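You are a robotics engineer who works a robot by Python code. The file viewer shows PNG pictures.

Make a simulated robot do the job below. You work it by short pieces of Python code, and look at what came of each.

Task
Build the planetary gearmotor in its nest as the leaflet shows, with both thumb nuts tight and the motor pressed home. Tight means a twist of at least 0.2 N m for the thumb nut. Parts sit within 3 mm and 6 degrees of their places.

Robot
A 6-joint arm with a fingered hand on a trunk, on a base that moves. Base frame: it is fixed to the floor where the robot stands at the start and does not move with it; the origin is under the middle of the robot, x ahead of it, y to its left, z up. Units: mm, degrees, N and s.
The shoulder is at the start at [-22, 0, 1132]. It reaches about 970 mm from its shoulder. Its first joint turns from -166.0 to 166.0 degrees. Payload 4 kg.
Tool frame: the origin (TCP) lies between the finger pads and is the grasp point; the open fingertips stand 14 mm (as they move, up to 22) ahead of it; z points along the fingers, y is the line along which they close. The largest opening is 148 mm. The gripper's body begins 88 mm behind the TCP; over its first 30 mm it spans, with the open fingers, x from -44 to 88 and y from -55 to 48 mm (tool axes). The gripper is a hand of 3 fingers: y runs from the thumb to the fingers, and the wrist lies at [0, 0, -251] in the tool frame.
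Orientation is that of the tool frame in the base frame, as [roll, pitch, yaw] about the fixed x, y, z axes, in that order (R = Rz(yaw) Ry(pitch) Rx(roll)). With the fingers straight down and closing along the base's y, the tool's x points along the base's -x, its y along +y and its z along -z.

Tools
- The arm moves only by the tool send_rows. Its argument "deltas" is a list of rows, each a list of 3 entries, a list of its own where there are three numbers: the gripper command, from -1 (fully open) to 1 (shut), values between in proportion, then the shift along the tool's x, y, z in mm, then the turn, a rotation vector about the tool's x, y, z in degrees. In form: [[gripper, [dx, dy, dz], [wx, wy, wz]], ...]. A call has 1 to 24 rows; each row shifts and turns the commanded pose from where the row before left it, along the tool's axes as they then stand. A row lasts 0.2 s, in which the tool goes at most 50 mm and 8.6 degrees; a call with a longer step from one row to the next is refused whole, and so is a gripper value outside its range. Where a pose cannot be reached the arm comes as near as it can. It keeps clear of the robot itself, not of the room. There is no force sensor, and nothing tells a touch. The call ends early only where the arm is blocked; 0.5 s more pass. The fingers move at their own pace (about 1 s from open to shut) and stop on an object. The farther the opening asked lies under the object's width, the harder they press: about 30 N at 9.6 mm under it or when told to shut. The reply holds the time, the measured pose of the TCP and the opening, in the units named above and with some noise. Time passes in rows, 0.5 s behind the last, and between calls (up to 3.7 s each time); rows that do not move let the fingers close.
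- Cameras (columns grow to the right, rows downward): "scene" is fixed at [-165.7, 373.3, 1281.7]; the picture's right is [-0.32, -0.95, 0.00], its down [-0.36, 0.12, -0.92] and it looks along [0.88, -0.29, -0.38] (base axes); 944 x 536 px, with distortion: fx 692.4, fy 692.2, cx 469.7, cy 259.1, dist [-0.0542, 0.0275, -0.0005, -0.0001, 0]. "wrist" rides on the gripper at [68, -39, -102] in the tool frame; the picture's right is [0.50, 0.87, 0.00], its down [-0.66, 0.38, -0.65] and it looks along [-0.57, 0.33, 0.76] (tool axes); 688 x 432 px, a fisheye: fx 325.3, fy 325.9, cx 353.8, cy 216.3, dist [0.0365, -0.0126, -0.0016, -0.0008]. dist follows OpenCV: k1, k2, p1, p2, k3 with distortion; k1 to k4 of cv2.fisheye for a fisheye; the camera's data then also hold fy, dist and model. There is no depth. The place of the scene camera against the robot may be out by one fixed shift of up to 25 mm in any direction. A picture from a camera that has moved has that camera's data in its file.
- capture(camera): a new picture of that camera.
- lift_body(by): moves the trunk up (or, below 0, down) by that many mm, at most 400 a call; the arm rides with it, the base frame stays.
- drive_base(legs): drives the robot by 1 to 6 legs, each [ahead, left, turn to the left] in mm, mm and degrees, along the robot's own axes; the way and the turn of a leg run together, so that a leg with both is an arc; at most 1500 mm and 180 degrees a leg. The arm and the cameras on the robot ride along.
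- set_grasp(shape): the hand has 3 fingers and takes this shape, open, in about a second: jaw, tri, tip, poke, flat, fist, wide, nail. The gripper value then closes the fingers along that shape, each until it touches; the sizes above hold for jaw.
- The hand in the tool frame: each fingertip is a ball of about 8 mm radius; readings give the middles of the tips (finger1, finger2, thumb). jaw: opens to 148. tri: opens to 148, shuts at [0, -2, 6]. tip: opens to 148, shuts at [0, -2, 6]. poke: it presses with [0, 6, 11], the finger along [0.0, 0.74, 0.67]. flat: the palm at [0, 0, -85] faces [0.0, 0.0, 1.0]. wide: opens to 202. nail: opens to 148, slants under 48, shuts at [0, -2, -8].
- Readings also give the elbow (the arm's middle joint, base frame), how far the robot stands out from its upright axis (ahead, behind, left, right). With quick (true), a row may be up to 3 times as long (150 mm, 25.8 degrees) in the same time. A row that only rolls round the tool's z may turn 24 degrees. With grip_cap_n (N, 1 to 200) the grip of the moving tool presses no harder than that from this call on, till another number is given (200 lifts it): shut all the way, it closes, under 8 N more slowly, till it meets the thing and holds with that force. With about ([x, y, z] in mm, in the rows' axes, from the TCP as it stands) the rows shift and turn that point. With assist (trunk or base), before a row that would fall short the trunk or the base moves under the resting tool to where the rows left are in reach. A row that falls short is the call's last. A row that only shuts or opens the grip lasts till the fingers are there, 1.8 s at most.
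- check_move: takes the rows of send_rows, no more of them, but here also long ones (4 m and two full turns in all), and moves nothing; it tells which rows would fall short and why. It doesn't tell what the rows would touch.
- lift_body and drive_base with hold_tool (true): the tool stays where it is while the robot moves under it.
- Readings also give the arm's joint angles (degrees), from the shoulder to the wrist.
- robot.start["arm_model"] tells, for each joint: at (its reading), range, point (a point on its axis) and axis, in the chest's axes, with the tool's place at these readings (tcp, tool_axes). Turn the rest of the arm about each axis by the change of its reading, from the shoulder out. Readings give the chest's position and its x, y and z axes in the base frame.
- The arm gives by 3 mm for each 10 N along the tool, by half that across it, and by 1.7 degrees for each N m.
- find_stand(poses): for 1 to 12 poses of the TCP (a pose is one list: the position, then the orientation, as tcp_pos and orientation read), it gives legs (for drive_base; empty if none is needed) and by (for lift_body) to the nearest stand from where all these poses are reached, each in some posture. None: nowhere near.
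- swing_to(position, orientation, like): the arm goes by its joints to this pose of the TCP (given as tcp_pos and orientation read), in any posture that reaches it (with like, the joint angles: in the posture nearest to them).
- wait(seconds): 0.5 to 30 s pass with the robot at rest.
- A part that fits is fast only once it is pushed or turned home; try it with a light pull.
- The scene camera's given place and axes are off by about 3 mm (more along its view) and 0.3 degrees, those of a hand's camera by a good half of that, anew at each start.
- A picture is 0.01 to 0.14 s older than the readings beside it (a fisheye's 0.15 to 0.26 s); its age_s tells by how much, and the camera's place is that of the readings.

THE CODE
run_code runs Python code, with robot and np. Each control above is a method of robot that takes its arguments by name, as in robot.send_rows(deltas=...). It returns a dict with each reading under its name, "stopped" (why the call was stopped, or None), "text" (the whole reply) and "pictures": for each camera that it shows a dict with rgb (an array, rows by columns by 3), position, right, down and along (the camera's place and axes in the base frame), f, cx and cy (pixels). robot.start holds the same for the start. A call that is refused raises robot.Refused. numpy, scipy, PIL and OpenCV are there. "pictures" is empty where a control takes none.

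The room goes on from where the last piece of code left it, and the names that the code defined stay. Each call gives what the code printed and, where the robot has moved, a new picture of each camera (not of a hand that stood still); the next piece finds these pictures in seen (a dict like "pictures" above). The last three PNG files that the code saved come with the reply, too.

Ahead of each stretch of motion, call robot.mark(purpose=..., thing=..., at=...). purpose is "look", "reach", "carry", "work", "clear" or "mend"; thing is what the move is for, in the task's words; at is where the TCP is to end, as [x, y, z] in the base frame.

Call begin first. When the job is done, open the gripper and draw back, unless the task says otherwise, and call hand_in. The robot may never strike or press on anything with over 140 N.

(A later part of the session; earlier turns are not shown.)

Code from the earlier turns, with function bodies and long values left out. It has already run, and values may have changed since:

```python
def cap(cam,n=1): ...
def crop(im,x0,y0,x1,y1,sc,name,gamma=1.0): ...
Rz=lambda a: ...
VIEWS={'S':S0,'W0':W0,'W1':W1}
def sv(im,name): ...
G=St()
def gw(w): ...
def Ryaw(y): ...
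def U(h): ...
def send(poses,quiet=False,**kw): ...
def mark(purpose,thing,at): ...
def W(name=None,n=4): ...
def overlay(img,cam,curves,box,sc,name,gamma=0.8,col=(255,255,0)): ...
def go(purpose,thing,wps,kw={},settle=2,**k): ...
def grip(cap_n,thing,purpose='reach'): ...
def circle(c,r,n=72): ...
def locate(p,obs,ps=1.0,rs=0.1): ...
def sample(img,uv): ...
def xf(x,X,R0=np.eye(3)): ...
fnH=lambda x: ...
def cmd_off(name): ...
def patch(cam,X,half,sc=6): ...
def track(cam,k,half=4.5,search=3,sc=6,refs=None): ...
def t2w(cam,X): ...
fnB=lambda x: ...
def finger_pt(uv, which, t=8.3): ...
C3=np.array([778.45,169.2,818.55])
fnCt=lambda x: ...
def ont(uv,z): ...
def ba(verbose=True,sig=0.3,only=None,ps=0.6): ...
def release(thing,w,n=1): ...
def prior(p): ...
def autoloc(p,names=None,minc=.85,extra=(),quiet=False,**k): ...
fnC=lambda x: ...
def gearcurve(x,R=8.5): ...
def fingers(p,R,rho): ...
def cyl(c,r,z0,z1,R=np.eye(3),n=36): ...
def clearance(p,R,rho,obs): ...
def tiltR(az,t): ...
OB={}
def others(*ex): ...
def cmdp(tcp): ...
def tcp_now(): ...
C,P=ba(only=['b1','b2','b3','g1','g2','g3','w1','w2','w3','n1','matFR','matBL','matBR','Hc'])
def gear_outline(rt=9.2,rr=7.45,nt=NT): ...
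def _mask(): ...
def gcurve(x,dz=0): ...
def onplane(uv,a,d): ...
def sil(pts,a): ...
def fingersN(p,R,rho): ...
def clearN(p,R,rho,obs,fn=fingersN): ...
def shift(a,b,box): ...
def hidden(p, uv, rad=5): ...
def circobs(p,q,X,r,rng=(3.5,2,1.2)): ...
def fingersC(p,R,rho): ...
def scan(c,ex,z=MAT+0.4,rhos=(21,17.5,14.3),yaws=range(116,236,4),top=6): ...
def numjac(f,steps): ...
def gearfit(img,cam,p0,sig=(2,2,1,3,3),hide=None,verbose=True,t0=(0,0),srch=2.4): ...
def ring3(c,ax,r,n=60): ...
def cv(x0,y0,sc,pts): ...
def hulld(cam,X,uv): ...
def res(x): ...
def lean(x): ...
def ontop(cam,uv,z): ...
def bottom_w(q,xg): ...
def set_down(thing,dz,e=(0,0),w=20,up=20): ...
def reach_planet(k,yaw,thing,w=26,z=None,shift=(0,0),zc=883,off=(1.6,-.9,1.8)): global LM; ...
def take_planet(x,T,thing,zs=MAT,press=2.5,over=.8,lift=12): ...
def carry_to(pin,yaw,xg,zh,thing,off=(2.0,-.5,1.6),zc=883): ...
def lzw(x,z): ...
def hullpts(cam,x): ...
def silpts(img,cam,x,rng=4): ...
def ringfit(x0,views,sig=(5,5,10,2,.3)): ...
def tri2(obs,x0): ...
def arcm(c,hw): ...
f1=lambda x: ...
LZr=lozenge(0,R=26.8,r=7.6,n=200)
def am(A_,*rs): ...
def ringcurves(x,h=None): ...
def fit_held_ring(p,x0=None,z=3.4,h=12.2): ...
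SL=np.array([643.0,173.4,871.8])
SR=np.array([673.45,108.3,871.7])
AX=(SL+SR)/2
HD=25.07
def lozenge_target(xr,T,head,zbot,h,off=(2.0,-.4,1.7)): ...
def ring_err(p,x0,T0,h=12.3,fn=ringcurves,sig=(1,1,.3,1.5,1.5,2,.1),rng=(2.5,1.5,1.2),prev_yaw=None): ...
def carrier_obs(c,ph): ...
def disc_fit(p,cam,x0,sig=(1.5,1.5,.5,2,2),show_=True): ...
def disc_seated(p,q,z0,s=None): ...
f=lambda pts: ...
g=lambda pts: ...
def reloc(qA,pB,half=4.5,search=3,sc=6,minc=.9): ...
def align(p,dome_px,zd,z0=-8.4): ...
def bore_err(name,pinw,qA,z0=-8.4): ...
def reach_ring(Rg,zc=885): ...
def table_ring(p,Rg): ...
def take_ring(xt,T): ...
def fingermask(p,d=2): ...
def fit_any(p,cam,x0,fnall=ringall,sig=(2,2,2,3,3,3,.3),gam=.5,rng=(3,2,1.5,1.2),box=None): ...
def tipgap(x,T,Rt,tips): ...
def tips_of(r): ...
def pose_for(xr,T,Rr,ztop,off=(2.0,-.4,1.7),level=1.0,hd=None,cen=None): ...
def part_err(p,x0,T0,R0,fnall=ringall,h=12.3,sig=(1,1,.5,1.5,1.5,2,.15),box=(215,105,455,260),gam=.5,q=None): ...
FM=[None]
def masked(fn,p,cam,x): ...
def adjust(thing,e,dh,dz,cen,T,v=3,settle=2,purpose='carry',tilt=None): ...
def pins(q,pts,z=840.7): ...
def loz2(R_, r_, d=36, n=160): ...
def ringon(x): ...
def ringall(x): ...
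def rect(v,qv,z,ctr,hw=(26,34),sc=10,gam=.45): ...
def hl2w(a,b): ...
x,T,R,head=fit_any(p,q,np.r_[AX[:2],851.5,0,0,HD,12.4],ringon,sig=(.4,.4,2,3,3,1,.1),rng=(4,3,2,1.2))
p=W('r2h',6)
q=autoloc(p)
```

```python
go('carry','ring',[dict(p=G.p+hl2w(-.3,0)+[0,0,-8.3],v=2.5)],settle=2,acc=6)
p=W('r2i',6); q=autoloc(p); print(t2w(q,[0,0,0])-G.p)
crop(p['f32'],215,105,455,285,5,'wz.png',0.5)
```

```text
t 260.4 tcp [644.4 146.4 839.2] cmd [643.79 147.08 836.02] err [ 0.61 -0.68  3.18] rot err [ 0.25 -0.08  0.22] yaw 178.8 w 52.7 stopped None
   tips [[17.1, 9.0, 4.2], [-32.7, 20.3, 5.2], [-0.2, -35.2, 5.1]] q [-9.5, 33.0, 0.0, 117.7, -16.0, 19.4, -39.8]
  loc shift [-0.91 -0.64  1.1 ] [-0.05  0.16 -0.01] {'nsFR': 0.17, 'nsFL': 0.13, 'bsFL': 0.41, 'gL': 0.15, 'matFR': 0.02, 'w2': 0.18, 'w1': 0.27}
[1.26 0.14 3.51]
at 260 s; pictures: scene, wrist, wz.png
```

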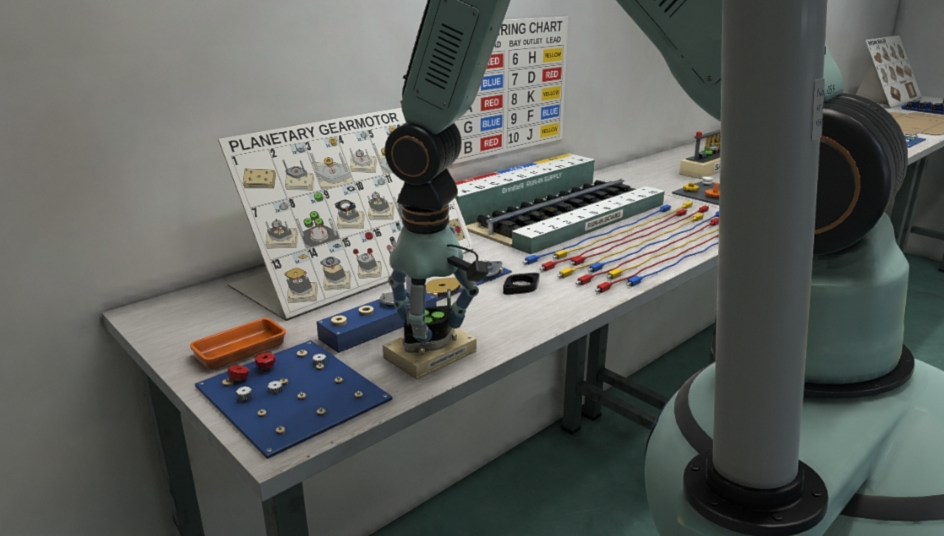

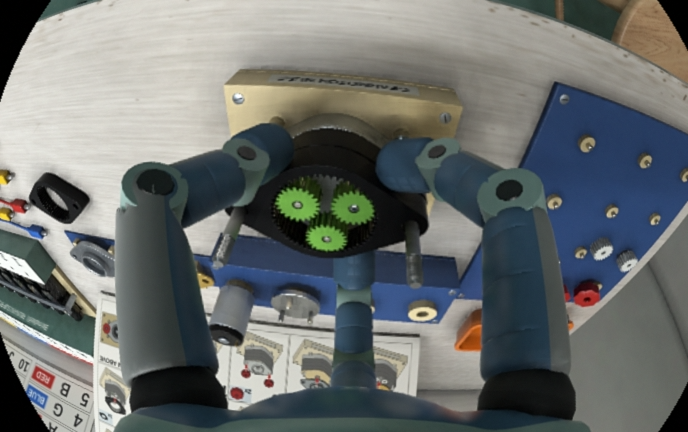

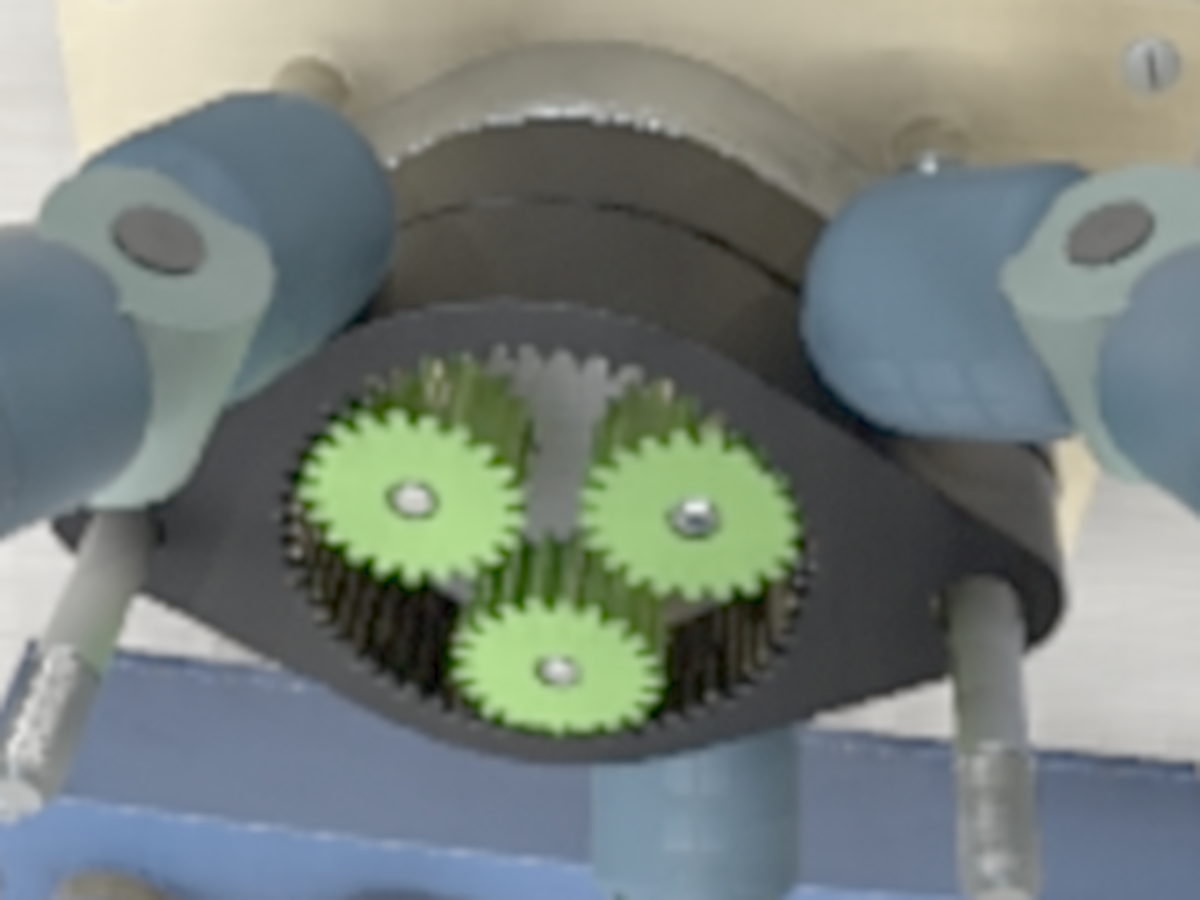

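```python
p0=G.p.copy(); R0=G.R.copy(); Rn=Ryaw(172); tgt=p0+[4,-2,56]
mark('clear','ring',tgt)
ps=[(p0+[0,0,1.2],R0,gw(60)),(p0+[0,0,1.8],R0,gw(67))]
send(ps,grip_cap_n=200,quiet=True)
go('clear','ring',[dict(p=p0+[0,0,24],w=68,v=14,b=8),dict(p=tgt,R=Rn,w=68,v=20)],settle=2)
p=W('r2j',6); q=autoloc(p)
crop(p['f32'],255,75,455,235,7,'wz.png',0.55)
```

```text
t 263.0 tcp [647.5 144.5 892.8] cmd [647.79 145.08 892.02] err [-0.29 -0.58  0.78] rot err [-0.01 -0.1   0.2 ] yaw 172.0 w 66.1 stopped None
   tips [[35.4, 21.4, 5.8], [-36.3, 21.7, 5.7], [-0.1, -42.7, 5.9]] q [-6.8, 27.2, 0.0, 114.7, -1.8, 30.9, -49.2]
  loc shift [-0.21 -0.51 -1.66] [-0.06 -0.02 -0.18] {'nsFR': 0.26, 'nsFL': 0.32, 'bsFL': 0.47, 'bsFR': 0.17, 'gc': 0.42, 'gL': 0.07, 'matFR': 0.25, 'matFL': 0.46, 'w1': 0.22}
at 263 s; pictures: scene, wrist, wz.png
```

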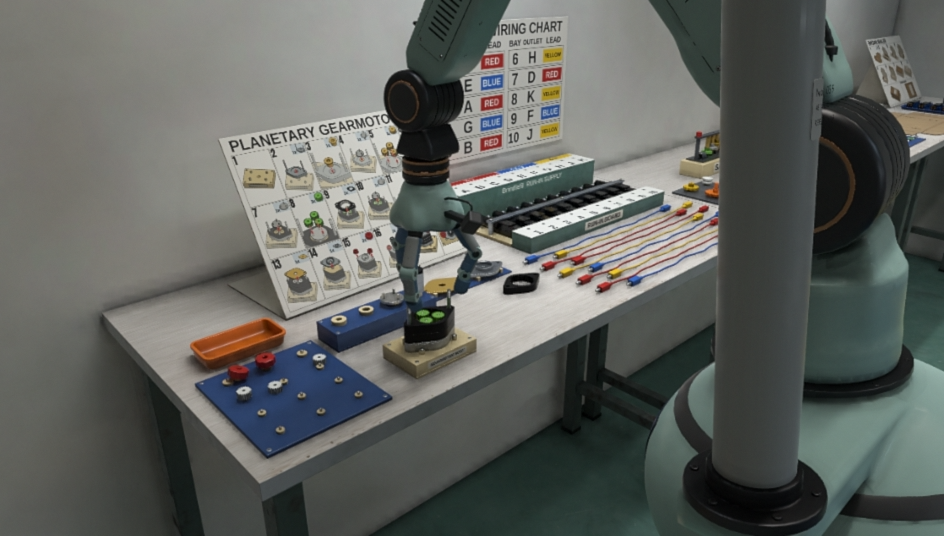

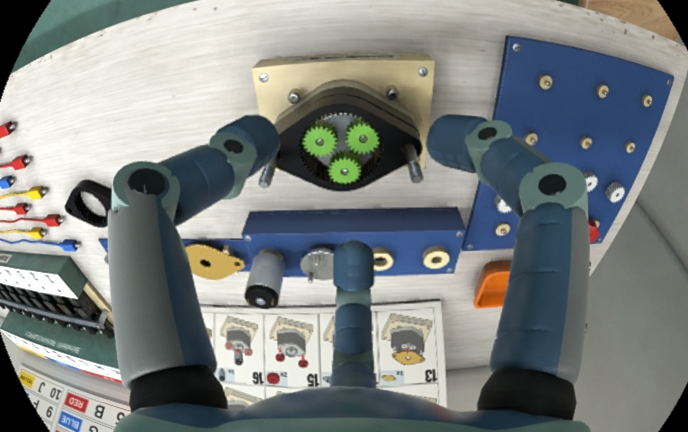

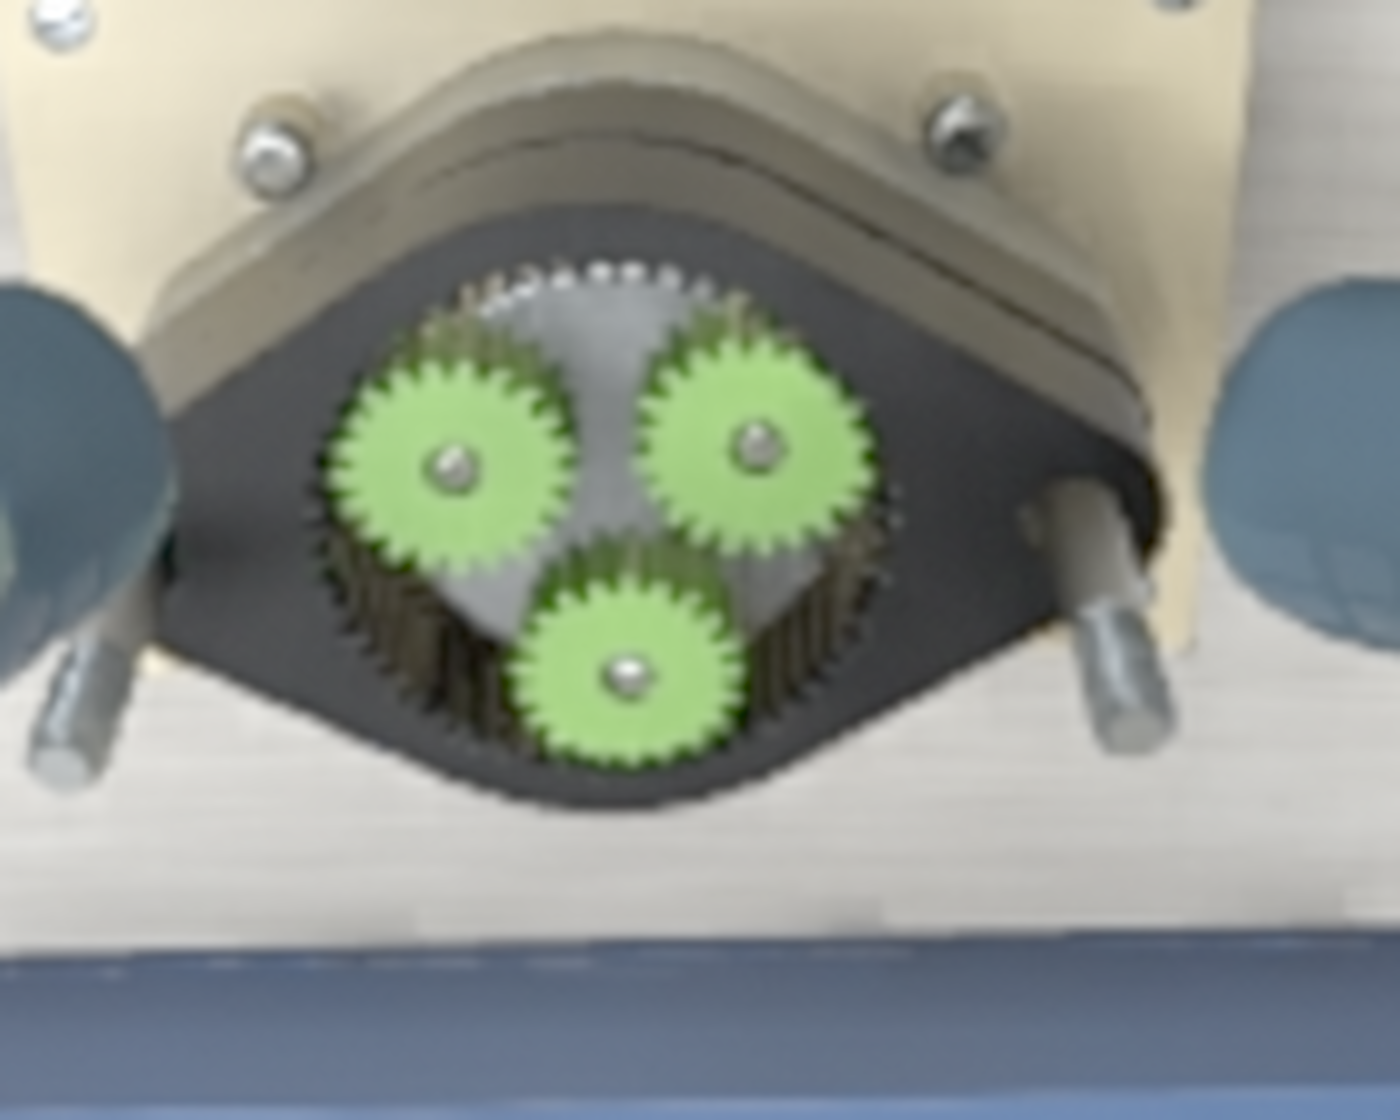

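```python
s=cap('scene',10)
uv=cv(255,75,7,[(452,466),(629,675),(757,446)])
v=VIEWS['r2i']; qa=autoloc(v,quiet=True); uva=cv(215,105,5,[(412,498),(559,671),(694,516)])
for z in (840.7,841.7,842.7):
    pins(q,uv,z); pins(qa,uva,z)
FM[0]=None
fn=lambda x:[(xf(np.r_[x[:3],0,0,x[3]],LZr),np.ones(len(LZr)))]
ims=[]
for z in (841,842):
    ims.append(overlay(s['f32'],C['S'],[xf(np.r_[AX[:2],z,0,0,HD],LZr)[::2]]+[circle(np.r_[ontop(q,u,z)],8,24) for u in uv],(398,298,462,352),12,None,gamma=.55))
sv(np.hstack(ims),'sz.png')
overlay(p['f32'],q,[circle(C3,18.35,60),circle((796,126,855),13.5,50)]+[C3+13.1*U(a)[None]+np.array([[0,0,0],[0,0,9]]) for a in (94,214,334)],(230,230,410,320),7,'wz.png',gamma=.7);
```

```text
centre [659.49 141.98] -AX [1.27 1.13] in (head,left) [1.63 0.49] r [13.37 13.25 13.25] az [266.8  27.1 146.5]
centre [660.03 142.09] -AX [1.81 1.24] in (head,left) [2.16 0.36] r [13.31 13.4  13.34] az [267.2  27.3 147.6]
centre [658.95 141.8 ] -AX [0.73 0.95] in (head,left) [1.06 0.56] r [13.29 13.17 13.17] az [266.8  27.1 146.5]
centre [659.05 141.77] -AX [0.83 0.92] in (head,left) [1.14 0.48] r [13.17 13.26 13.2 ] az [267.2  27.3 147.6]
centre [658.41 141.63] -AX [0.19 0.78] in (head,left) [0.5  0.62] r [13.2  13.08 13.08] az [266.8  27.1 146.5]
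centre [658.08 141.44] -AX [-0.15  0.59] in (head,left) [0.12 0.6 ] r [13.03 13.11 13.06] az [267.2  27.3 147.6]
at 263 s; pictures: sz.png, wz.png
```

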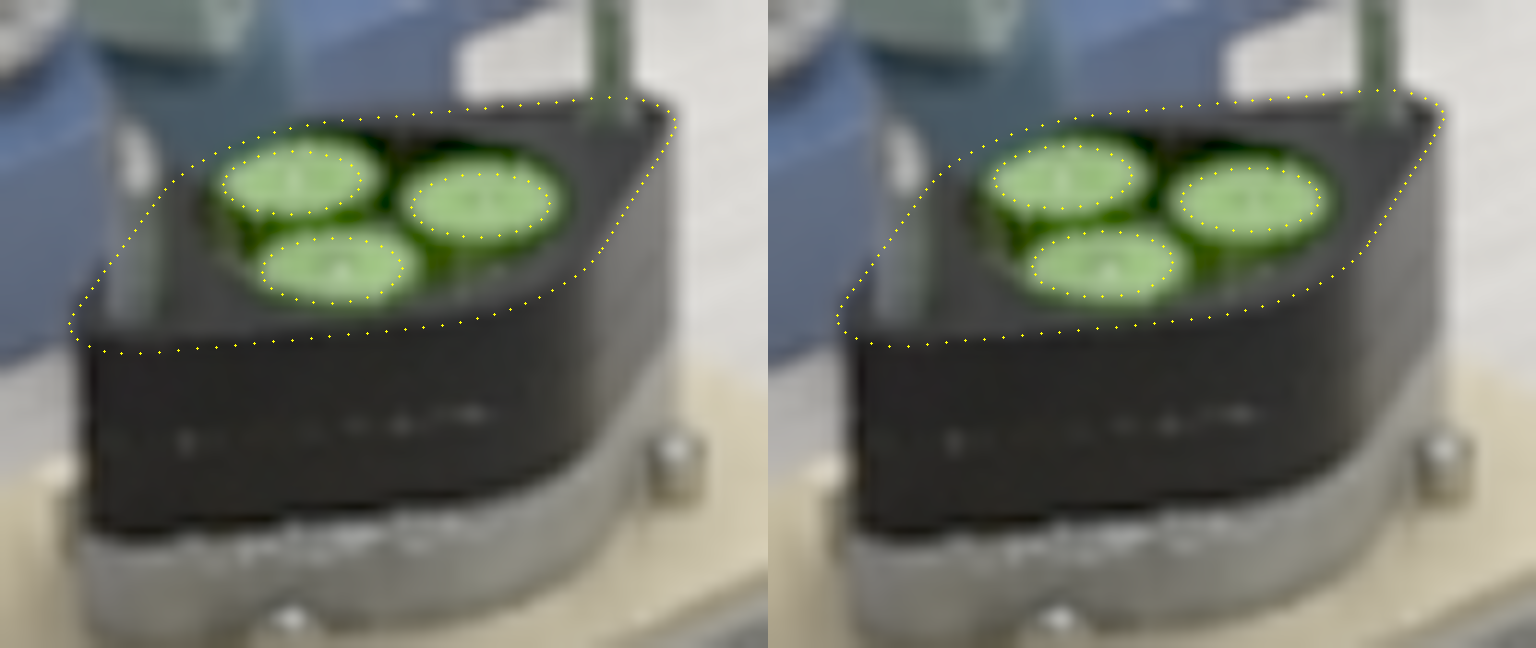

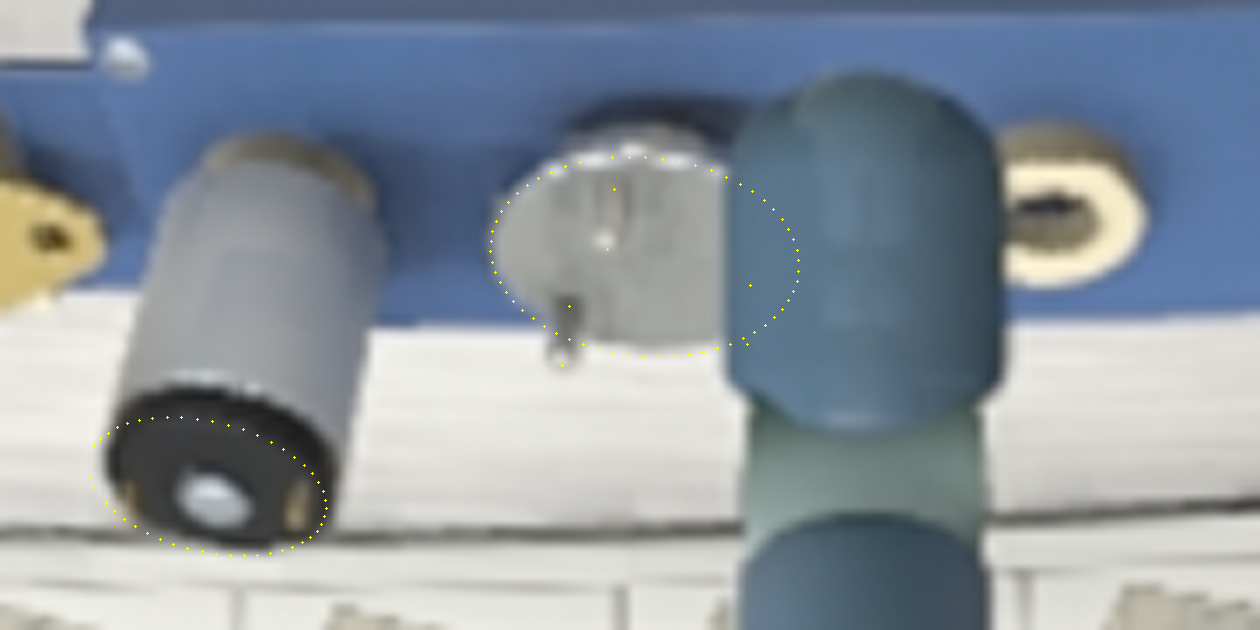

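```python
RT2=841.6; PC2=np.array([658.9,141.75])
mot=cyl((796,126,0),13.8,815,858); col=cyl(np.r_[C3[:2]+46.5*U(114.3)[:2],0],10,809,814.5)
obs=dict(mot=mot,col=col)
for yw in (116,119,122,125,128):
    print(yw,[clearN(np.r_[C3[:2],810.4],Ryaw(yw),r_,{k:obs[k]},fingersC) for r_ in (29,25) for k in obs],
      clearance(np.r_[C3[:2],846],Ryaw(yw),82,obs),clearance(np.r_[C3[:2],846],Ryaw(yw),50,obs))
st={k:OB[k] for k in ('studL','studR')}
for yw in (168,171,174.7,178,181): print(yw,clearN(np.r_[PC2,842],Ryaw(yw),25,st,fingersC),clearN(np.r_[PC2,842],Ryaw(yw),28,st,fingersC))
for i in range(95,103): print(G.log[i][0].round(2),G.log[i][3]['tcp_pos'],G.log[i][3]['fingertips'])
for nm in ('c2h','c2g','c2n','c2n2','c2n3','c2r'): print(nm,VIEWS[nm]['cmd'][0])
```

```text
116 [(4.0, 'mot'), (5.3, 'col'), (3.9, 'mot'), (5.7, 'col')] (np.float64(24.1), 'mot') (np.float64(5.8), 'mot')
119 [(5.9, 'mot'), (3.5, 'col'), (5.9, 'mot'), (4.0, 'col')] (np.float64(26.3), 'mot') (np.float64(8.2), 'mot')
122 [(7.8, 'mot'), (1.8, 'col'), (7.8, 'mot'), (2.4, 'col')] (np.float64(28.5), 'mot') (np.float64(10.7), 'mot')
125 [(9.7, 'mot'), (0.3, 'col'), (9.7, 'mot'), (1.0, 'col')] (np.float64(30.8), 'mot') (np.float64(13.1), 'mot')
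128 [(11.4, 'mot'), (-0.9, 'col'), (11.4, 'mot'), (-0.1, 'col')] (np.float64(30.6), 'col') (np.float64(15.4), 'mot')
168 (1.3, 'studL') (1.3, 'studL')
171 (3.0, 'studL') (3.0, 'studL')
174.7 (5.0, 'studL') (5.0, 'studL')
178 (4.2, 'studR') (4.2, 'studR')
181 (2.5, 'studR') (2.5, 'studR')
[756.6 213.7 846.2] [754.7, 213.8, 846.7] [[70.2, 41.0, 5.9], [-71.3, 40.9, 6.1], [0.3, -82.4, 6.6]]
[756.6 213.7 834.2] [756.6, 213.3, 835.3] [[25.4, 13.8, -7.4], [-24.7, 13.6, -7.7], [-0.2, -28.9, -7.6]]
[756.42 212.52 808.75] [756.1, 212.2, 809.7] [[25.4, 13.8, -7.4], [-24.7, 13.6, -7.7], [-0.2, -28.9, -7.6]]
[756.42 212.52 808.75] [756.0, 212.1, 809.5] [[21.5, 11.1, -9.2], [-21.3, 11.8, -8.9], [-0.2, -24.8, -9.1]]
[656.98 142.72 834.61] [656.2, 141.0, 837.4] [[20.2, 11.3, -9.5], [-21.3, 10.8, -8.6], [0.2, -25.0, -8.9]]
[656.68 143.87 831.31] [657.1, 143.0, 831.7] [[20.2, 11.3, -9.5], [-21.3, 10.8, -8.6], [0.2, -25.0, -8.9]]
[656.78 143.37 826.81] [657.6, 143.5, 828.7] [[20.2, 11.3, -9.5], [-21.3, 10.8, -8.6], [0.2, -25.0, -8.9]]
[656.78 143.37 856.81] [656.2, 142.2, 856.6] [[23.9, 13.9, -7.9], [-24.6, 12.8, -7.0], [-0.6, -28.1, -9.0]]
c2h [756.6 213.7 834.2]
c2g [756.42 212.52 808.75]
c2n [656.98 142.72 834.61]
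c2n2 [656.68 143.87 831.31]
c2n3 [656.78 143.37 826.81]
c2r [656.78 143.37 856.81]
at 263 s; pictures: none, as the robot has not moved
```

```python
c=np.r_[C3[:2]-[1.9,-.3],0]
go('reach','carrier',[dict(p=np.r_[G.p[:2]+(c[:2]-G.p[:2])*.55,894],yaw=140,w=100,v=36,b=15),dict(p=c+[0,0,880],yaw=121,w=140,v=30)],settle=0,kw=dict(grip_cap_n=200))
r=robot.set_grasp(shape='nail'); G.g=-1; G.last=r
go('reach','carrier',[dict(p=c+[0,0,828],w=42,v=11)],settle=3,acc=8)
p=W('c3h',6); q=autoloc(p); T=t2w(q,[0,0,0]); print(T-G.p)
x,T=disc_fit(p,q,np.r_[C3,0,0],sig=(2,2,.5,1,1))
overlay(p['f32'],q,[circle(x[:3],18.35,60)]+[x[:3]+13.1*U(a)[None]+np.array([[0,0,0],[0,0,8.5]]) for a in (94,214,334)],(270,100,440,240),7,'wz.png',gamma=.7);
```

```text
t 265.3 tcp [776.9 168.8 880.8] cmd [776.55 169.5  880.  ] err [ 0.35 -0.7   0.8 ] rot err [-0.16  0.26  0.3 ] yaw 121.0 w 138.2 stopped None
   tips [[68.0, 38.9, 6.3], [-67.6, 39.0, 5.8], [0.1, -77.8, 6.2]] q [-2.3, 41.9, 0.0, 85.9, -0.5, 45.3, -3.9]
t 268.4 tcp [776.2 168.3 827.9] cmd [776.55 169.5  828.  ] err [-0.35 -1.2  -0.1 ] rot err [-0.16  0.26  0.3 ] yaw 121.0 w 45.6 stopped None
   tips [[26.0, 14.1, -8.0], [-24.7, 14.4, -7.6], [-0.1, -32.5, -5.8]] q [-2.2, 47.3, 0.0, 85.2, -0.5, 40.5, -4.0]
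  loc shift [-0.27 -0.18 -0.01] [ 0.01 -0.04  0.01] {'bsFR': 0.03}
[ 1.83 -0.38  1.89]
disc [777.4  169.03 820.78  -0.38  -0.11] rel [-0.98 -0.08 -9.1 ] 0.18 110
at 268 s; pictures: scene, wrist, wz.png
```

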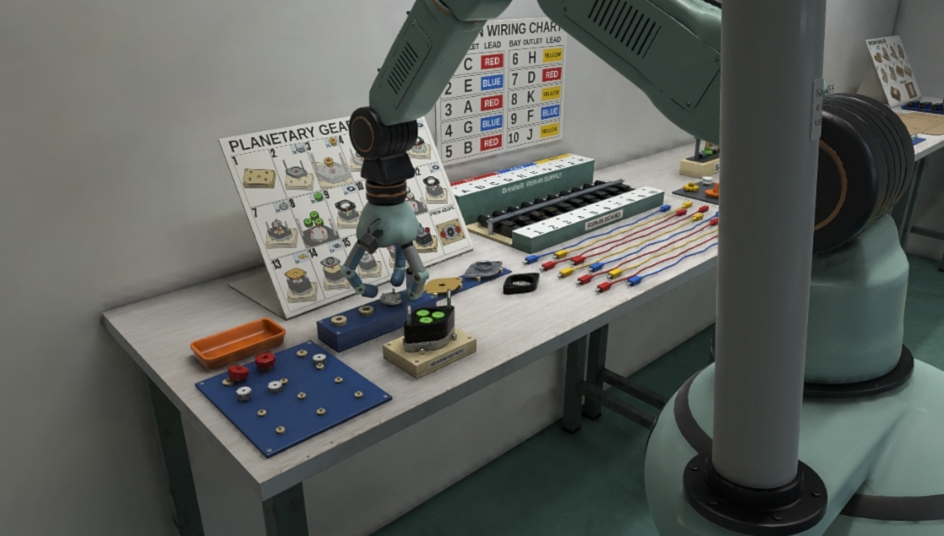

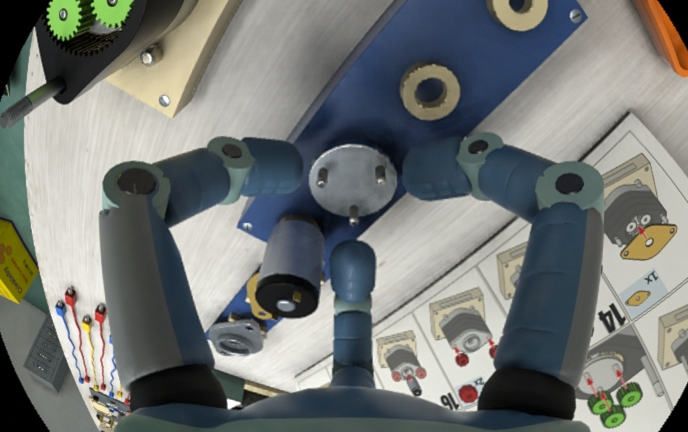

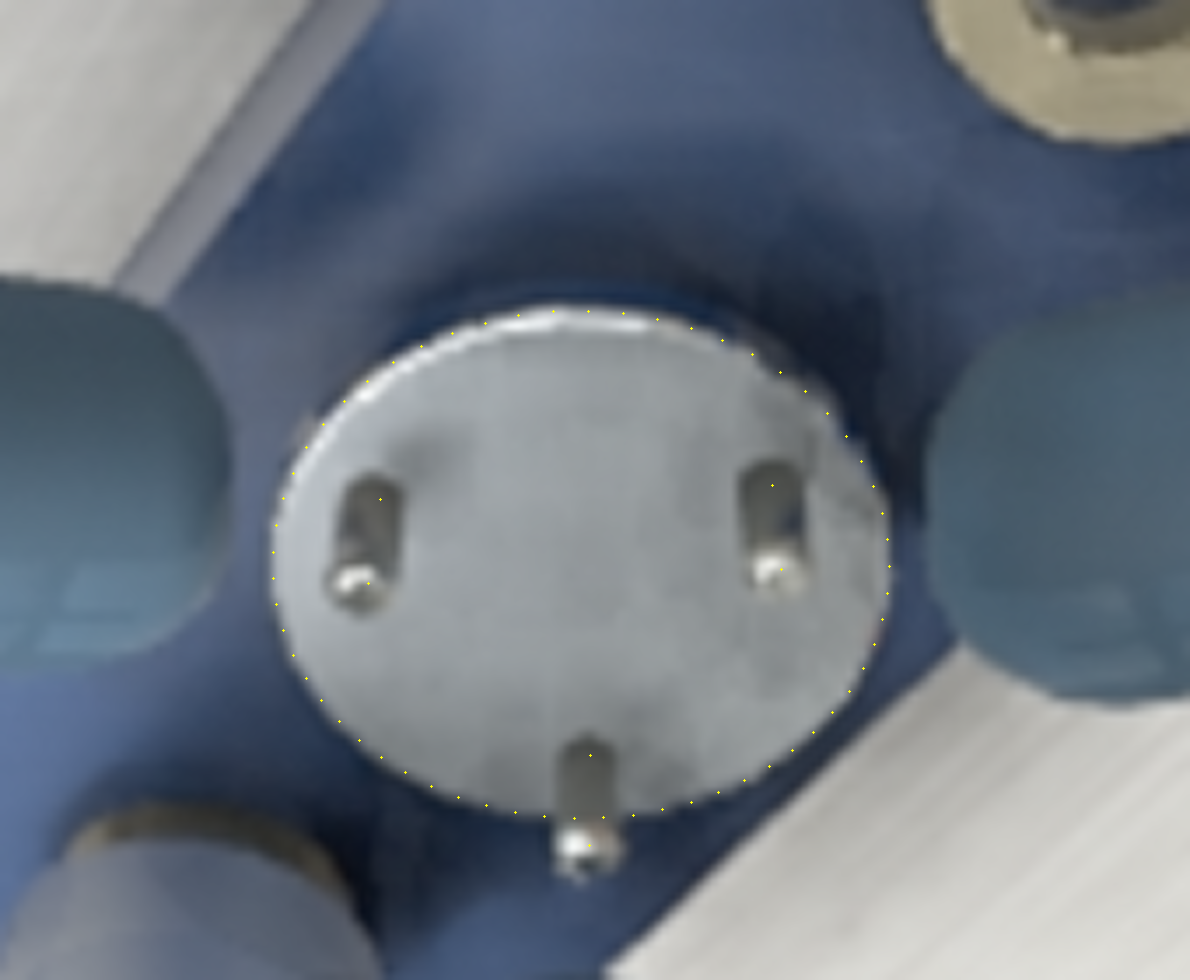

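```python
d=x[:3]-T-G.R@[0,-.5,0]
go('reach','carrier',[dict(p=G.p+np.r_[d[:2],-6],v=7,b=3),dict(p=G.p+np.r_[d[:2],d[2]-10.0],v=7)],settle=1,acc=6)
grip(10,'carrier')
p=W('c3g',5); cam=prior(p); T=t2w(cam,[0,0,0]); xd,T=disc_fit(p,cam,np.r_[T+[0,0,10],0,0],sig=(1.5,1.5,1,2,2))
```

```text
t 269.5 tcp [776.9 169.  810.2] cmd [776.   169.67 808.9 ] err [ 0.9  -0.67  1.3 ] rot err [-0.16  0.26  0.3 ] yaw 121.0 w 41.8 stopped None
   tips [[25.0, 14.0, -9.5], [-25.3, 15.6, -8.7], [-0.1, -30.0, -7.9]] q [-2.2, 49.4, 0.0, 84.7, -0.5, 38.9, -3.9]
t 270.4 tcp [776.1 168.7 809.2] cmd [776.   169.67 808.9 ] err [ 0.1  -0.97  0.3 ] rot err [-0.21  0.34  0.3 ] yaw 121.0 w 34.5 stopped None
   tips [[20.0, 12.5, -8.0], [-20.2, 12.2, -9.3], [0.9, -24.8, -9.0]] q [-2.2, 49.4, 0.0, 84.8, -0.5, 38.9, -3.9]
disc [777.15 169.33 820.54   0.07   0.05] rel [-0.94 -0.32  9.82] 0.22 113
at 270 s; pictures: scene, wrist, wz.png
```

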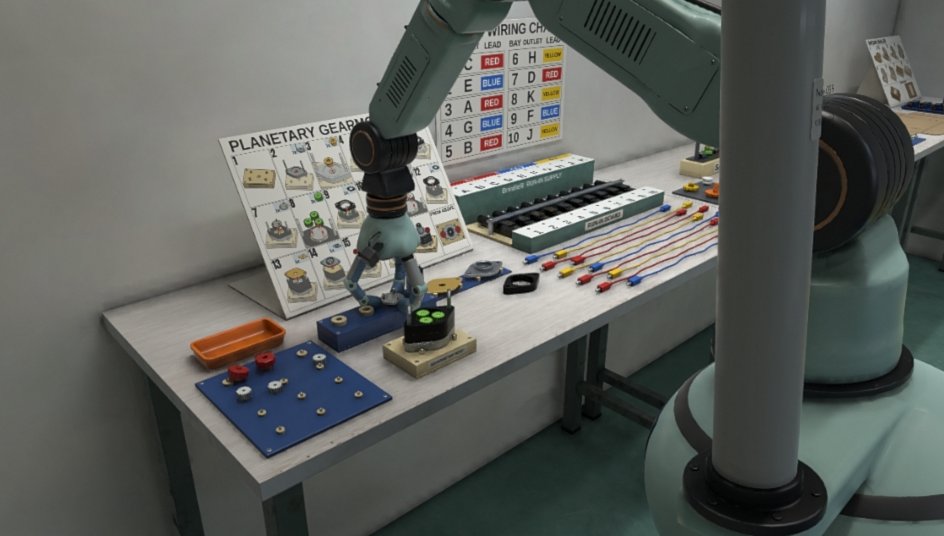

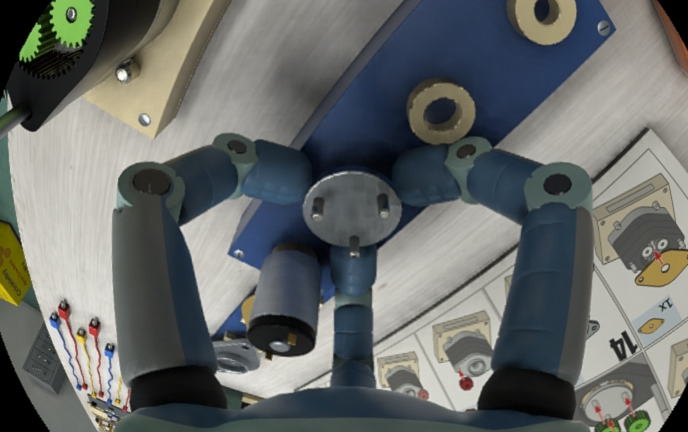

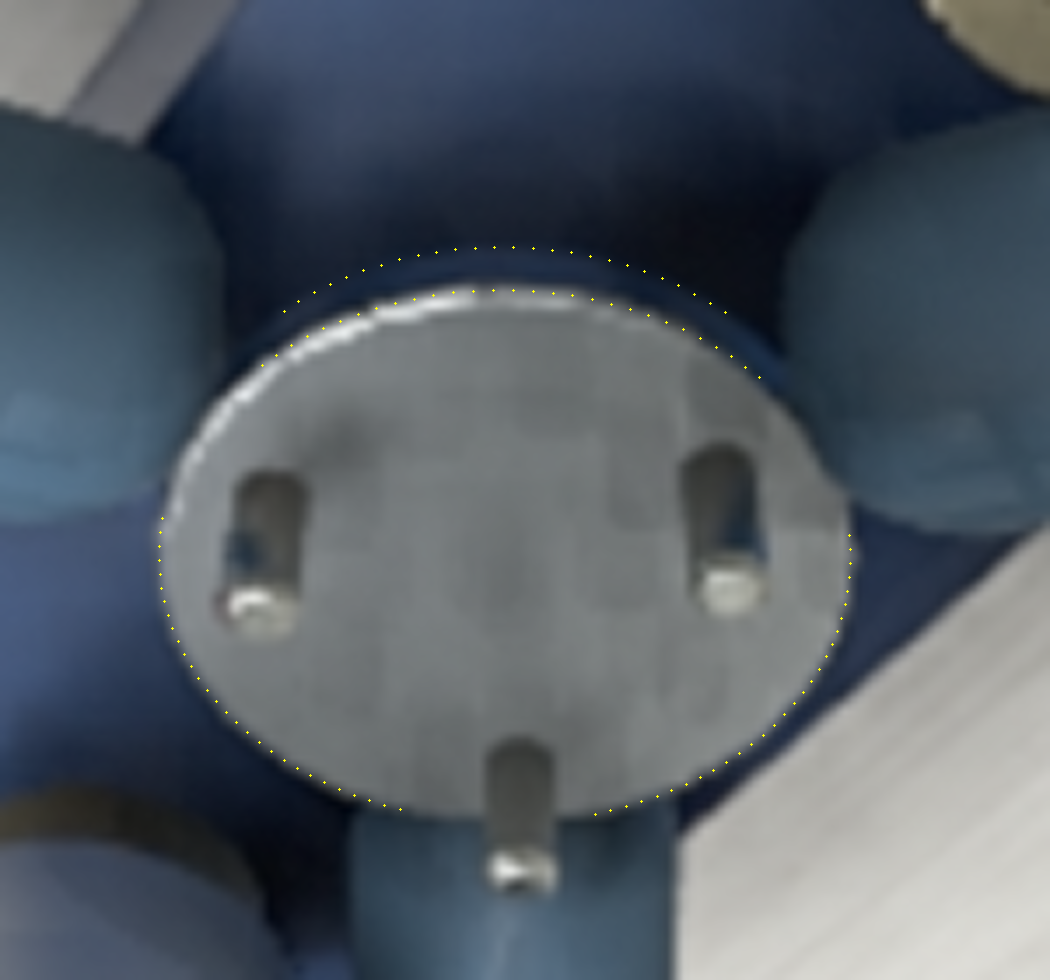

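```python
rel=Rz(174-121)@(xd[:3]-T); c=np.r_[PC2-rel[:2]-[1.8,-.3],848.4]; d=c[:2]-G.p[:2]; d/=np.linalg.norm(d)
go('carry','carrier',[dict(p=G.p+[0,0,14],v=7,b=3),dict(p=np.r_[G.p[:2]+d*3,866],v=22,b=10),dict(p=np.r_[G.p[:2]+d*45,887],yaw=142,v=24,b=16),dict(p=np.r_[c[:2],887],yaw=174,v=24,b=9),dict(p=c,v=13)],settle=3,acc=6)
p=W('c3n',6); q=autoloc(p); T=t2w(q,[0,0,0]); print(T-G.p)
x,T=disc_fit(p,q,np.r_[T+rel,0,0],sig=(1.5,1.5,.5,2,2))
def sun_err(x):
    b=xf(np.r_[x[:5],0],[[0,0,-13]])[0]; print('sun bottom',b.round(2),'err',(PC2-b[:2]).round(2)); return PC2-b[:2],b[2]
e,zb=sun_err(x)
```

```text
t 274.4 tcp [656.4 142.6 848.3] cmd [657.41 143.   848.4 ] err [-1.01 -0.4  -0.1 ] rot err [ 0.1  -0.01  0.1 ] yaw 174.0 w 33.6 stopped None
   tips [[20.9, 11.1, -9.4], [-20.6, 10.9, -9.4], [0.9, -24.8, -9.0]] q [-6.0, 33.5, 0.0, 112.8, -1.8, 26.6, -51.9]
  loc shift [-0.2   0.12 -1.21] [ 0.   -0.01 -0.11] {'nsFR': 0.23, 'nsFL': 0.12, 'bsFL': 0.16, 'bsFR': 0.17, 'gL': 0.18, 'matFR': 0.09, 'w2': 0.16, 'w1': 0.26}
[1.83 0.12 0.77]
disc [658.83 141.49 860.13   0.14   0.66] rel [-0.4  -1.62 10.96] 0.37 106
sun bottom [658.68 141.52 847.13] err [0.22 0.23]
at 274 s; pictures: scene, wrist, wz.png
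```

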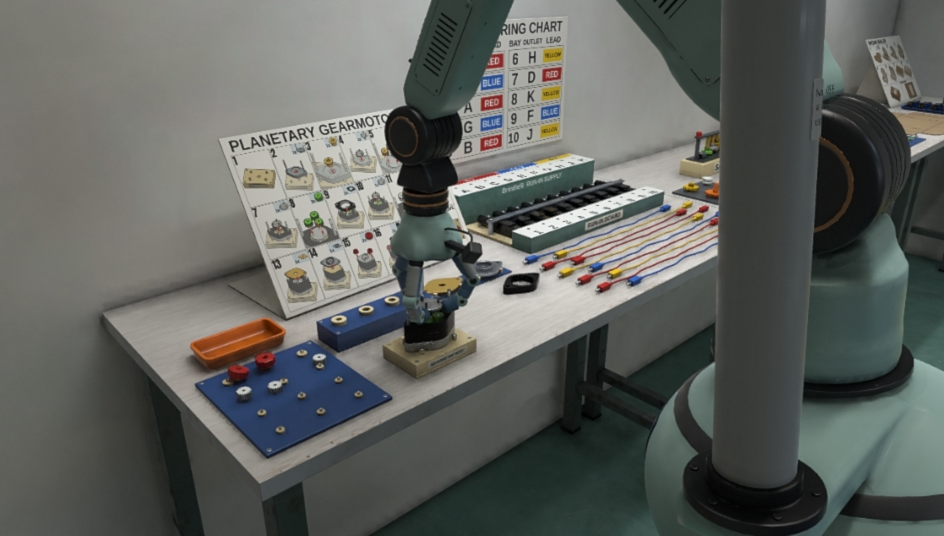

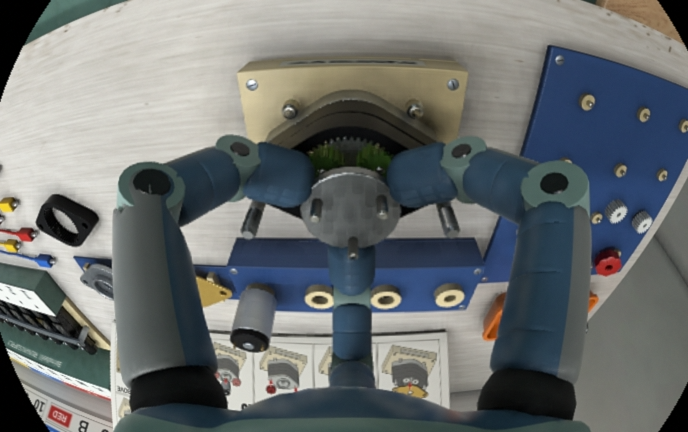

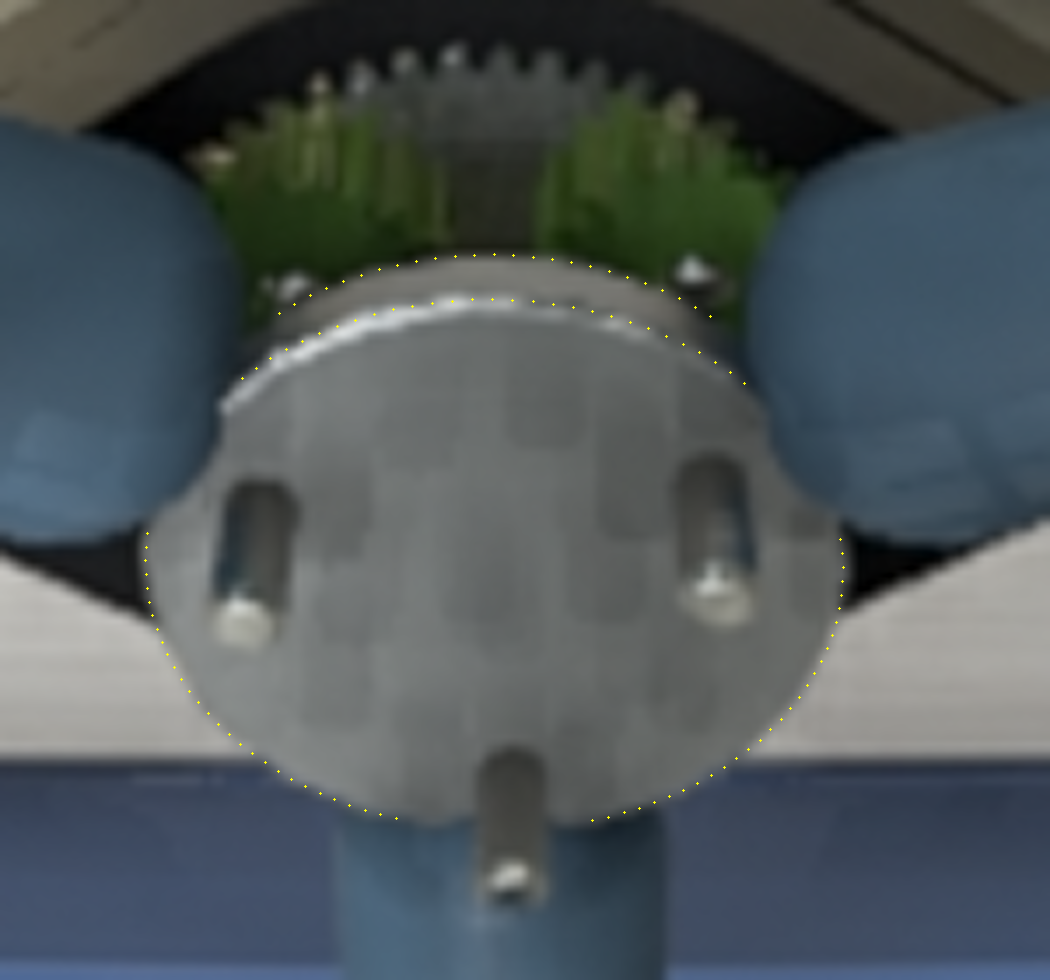

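```python
rel=x[:3]-T
go('carry','carrier',[dict(p=G.p+np.r_[e,-3],v=3,b=1),dict(p=G.p+np.r_[e,-7.8],v=2)],settle=2,acc=6)
p=W('c3n2',6); q=autoloc(p); T=t2w(q,[0,0,0]); print(T-G.p,T)
x,T=disc_fit(p,q,np.r_[T+rel,0,0],sig=(1.5,1.5,.5,2,2)); e,zb=sun_err(x)
```

```text
t 275.7 tcp [658.3 141.7 840.8] cmd [657.62 143.22 840.6 ] err [ 0.68 -1.52  0.2 ] rot err [-0.   0.   0.1] yaw 174.0 w 33.7 stopped None
   tips [[20.9, 11.1, -9.4], [-20.6, 10.9, -9.4], [0.9, -24.8, -9.0]] q [-5.9, 34.4, 0.0, 112.7, -1.8, 25.8, -51.8]
  loc shift [ 0.2  -0.62 -0.34] [-0.06  0.01 -0.01] {'nsFR': 0.23, 'nsFL': 0.25, 'bsFL': 0.34, 'bsFR': 0.05, 'gL': 0.25, 'matFR': 0.07, 'w2': 0.17, 'w1': 0.24}
[ 2.19 -0.65  1.61] [659.82 142.58 842.21]
disc [659.14 140.94 853.45  -0.12   0.92] rel [-0.68 -1.64 11.25] 0.31 103
sun bottom [658.93 140.91 840.46] err [-0.03  0.84]
at 276 s; pictures: scene, wrist, wz.png
```

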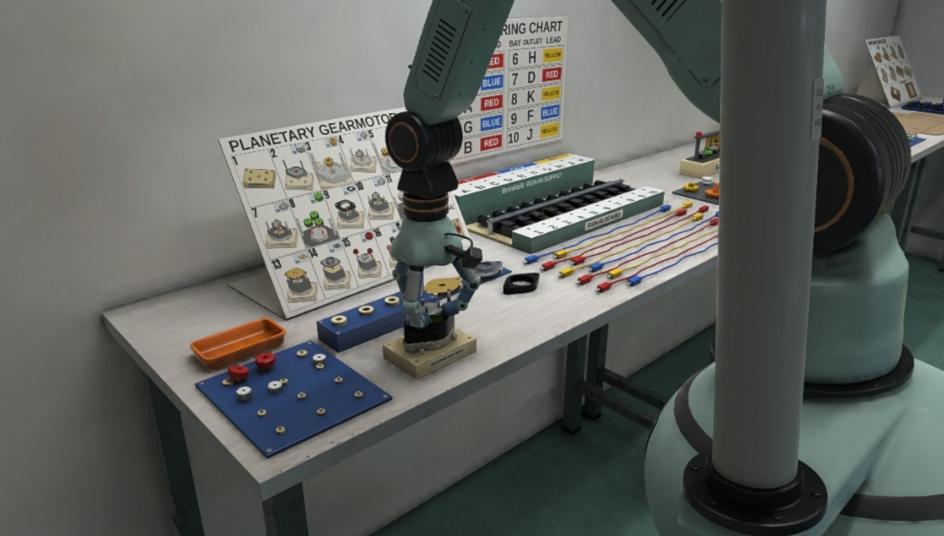

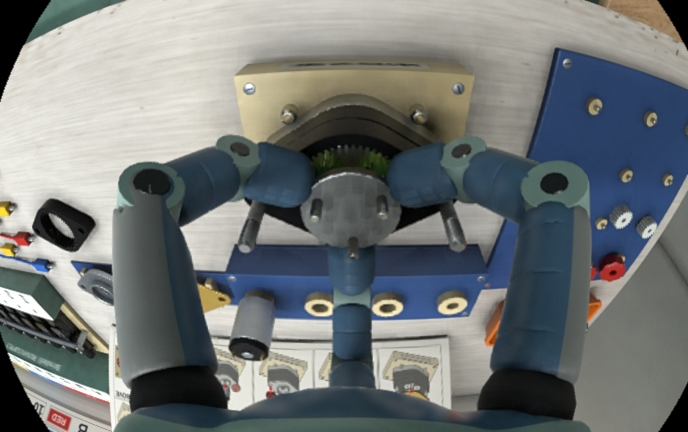

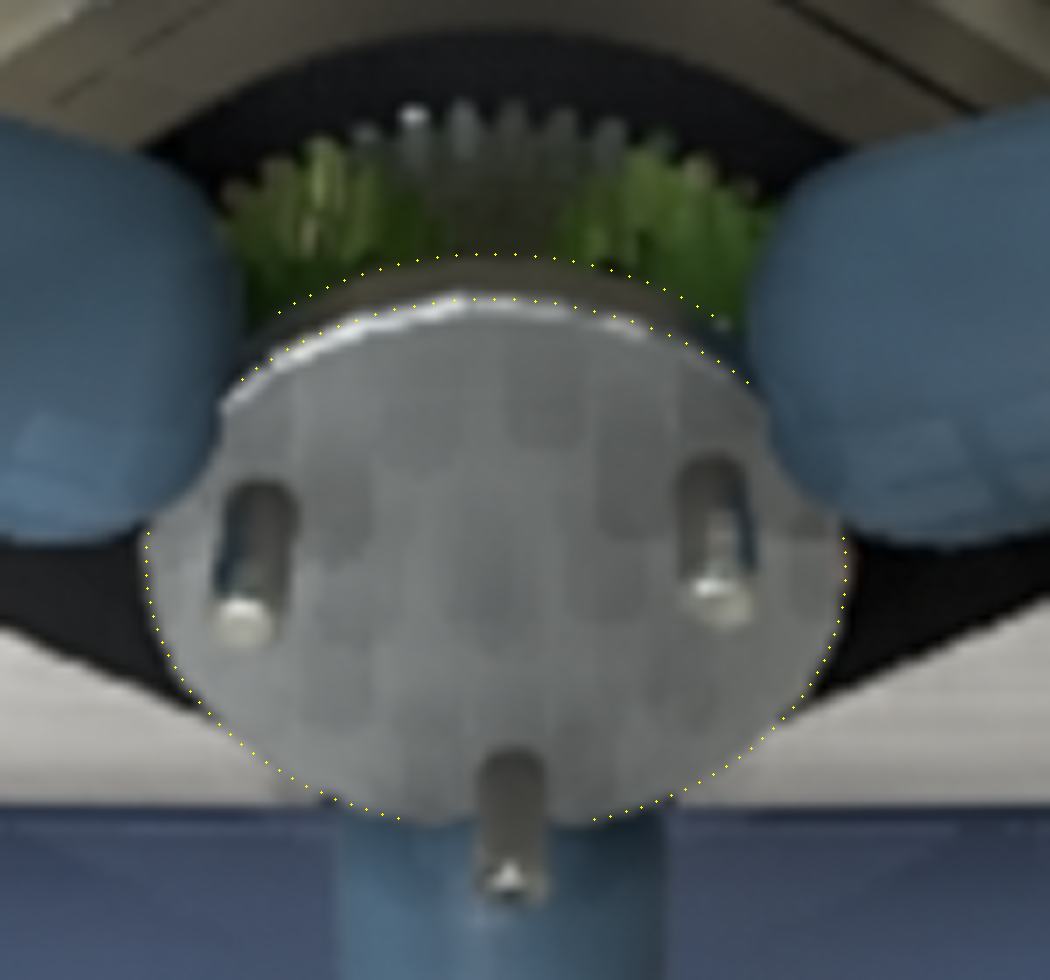

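```python
p0=G.p+np.r_[e*.5,-1.2]; mark('carry','carrier',p0); send([(p0,G.R,1.0)]*2,quiet=True)
mark('clear','carrier',p0+[0,0,32])
send([(p0,G.R,gw(40))]*2+[(p0+[0,0,32*f_],G.R,gw(40)) for f_ in (.08,.3,.6,.88,1,1,1)],grip_cap_n=200)
p=W('c3r',6); q=autoloc(p)
x=disc_seated(p,q,845.5)
overlay(p['f32'],q,[circle(x[:3],18.35,60)],(285,105,425,225),8,'wz.png',gamma=.7);
```

```text
t 278.7 tcp [657.3 143.2 870.9] cmd [657.61 143.64 871.4 ] err [-0.31 -0.44 -0.5 ] rot err [ 0.1  -0.01  0.1 ] yaw 174.0 w 39.6 stopped None
   tips [[24.1, 14.1, -8.3], [-24.3, 13.3, -7.9], [-0.2, -27.9, -7.9]] q [-6.0, 30.5, 0.0, 113.0, -1.6, 29.3, -51.9]
  loc shift [-0.64 -0.27 -0.88] [ 0.02  0.09 -0.07] {'nsFR': 0.26, 'nsFL': 0.17, 'bsFL': 0.45, 'bsFR': 0.13, 'gc': 0.19, 'gL': 0.02, 'matFR': 0.06, 'w2': 0.27, 'w1': 0.21}
disc [659.73 142.02 845.68] 0.37 116
at 279 s; pictures: scene, wrist, wz.png
```

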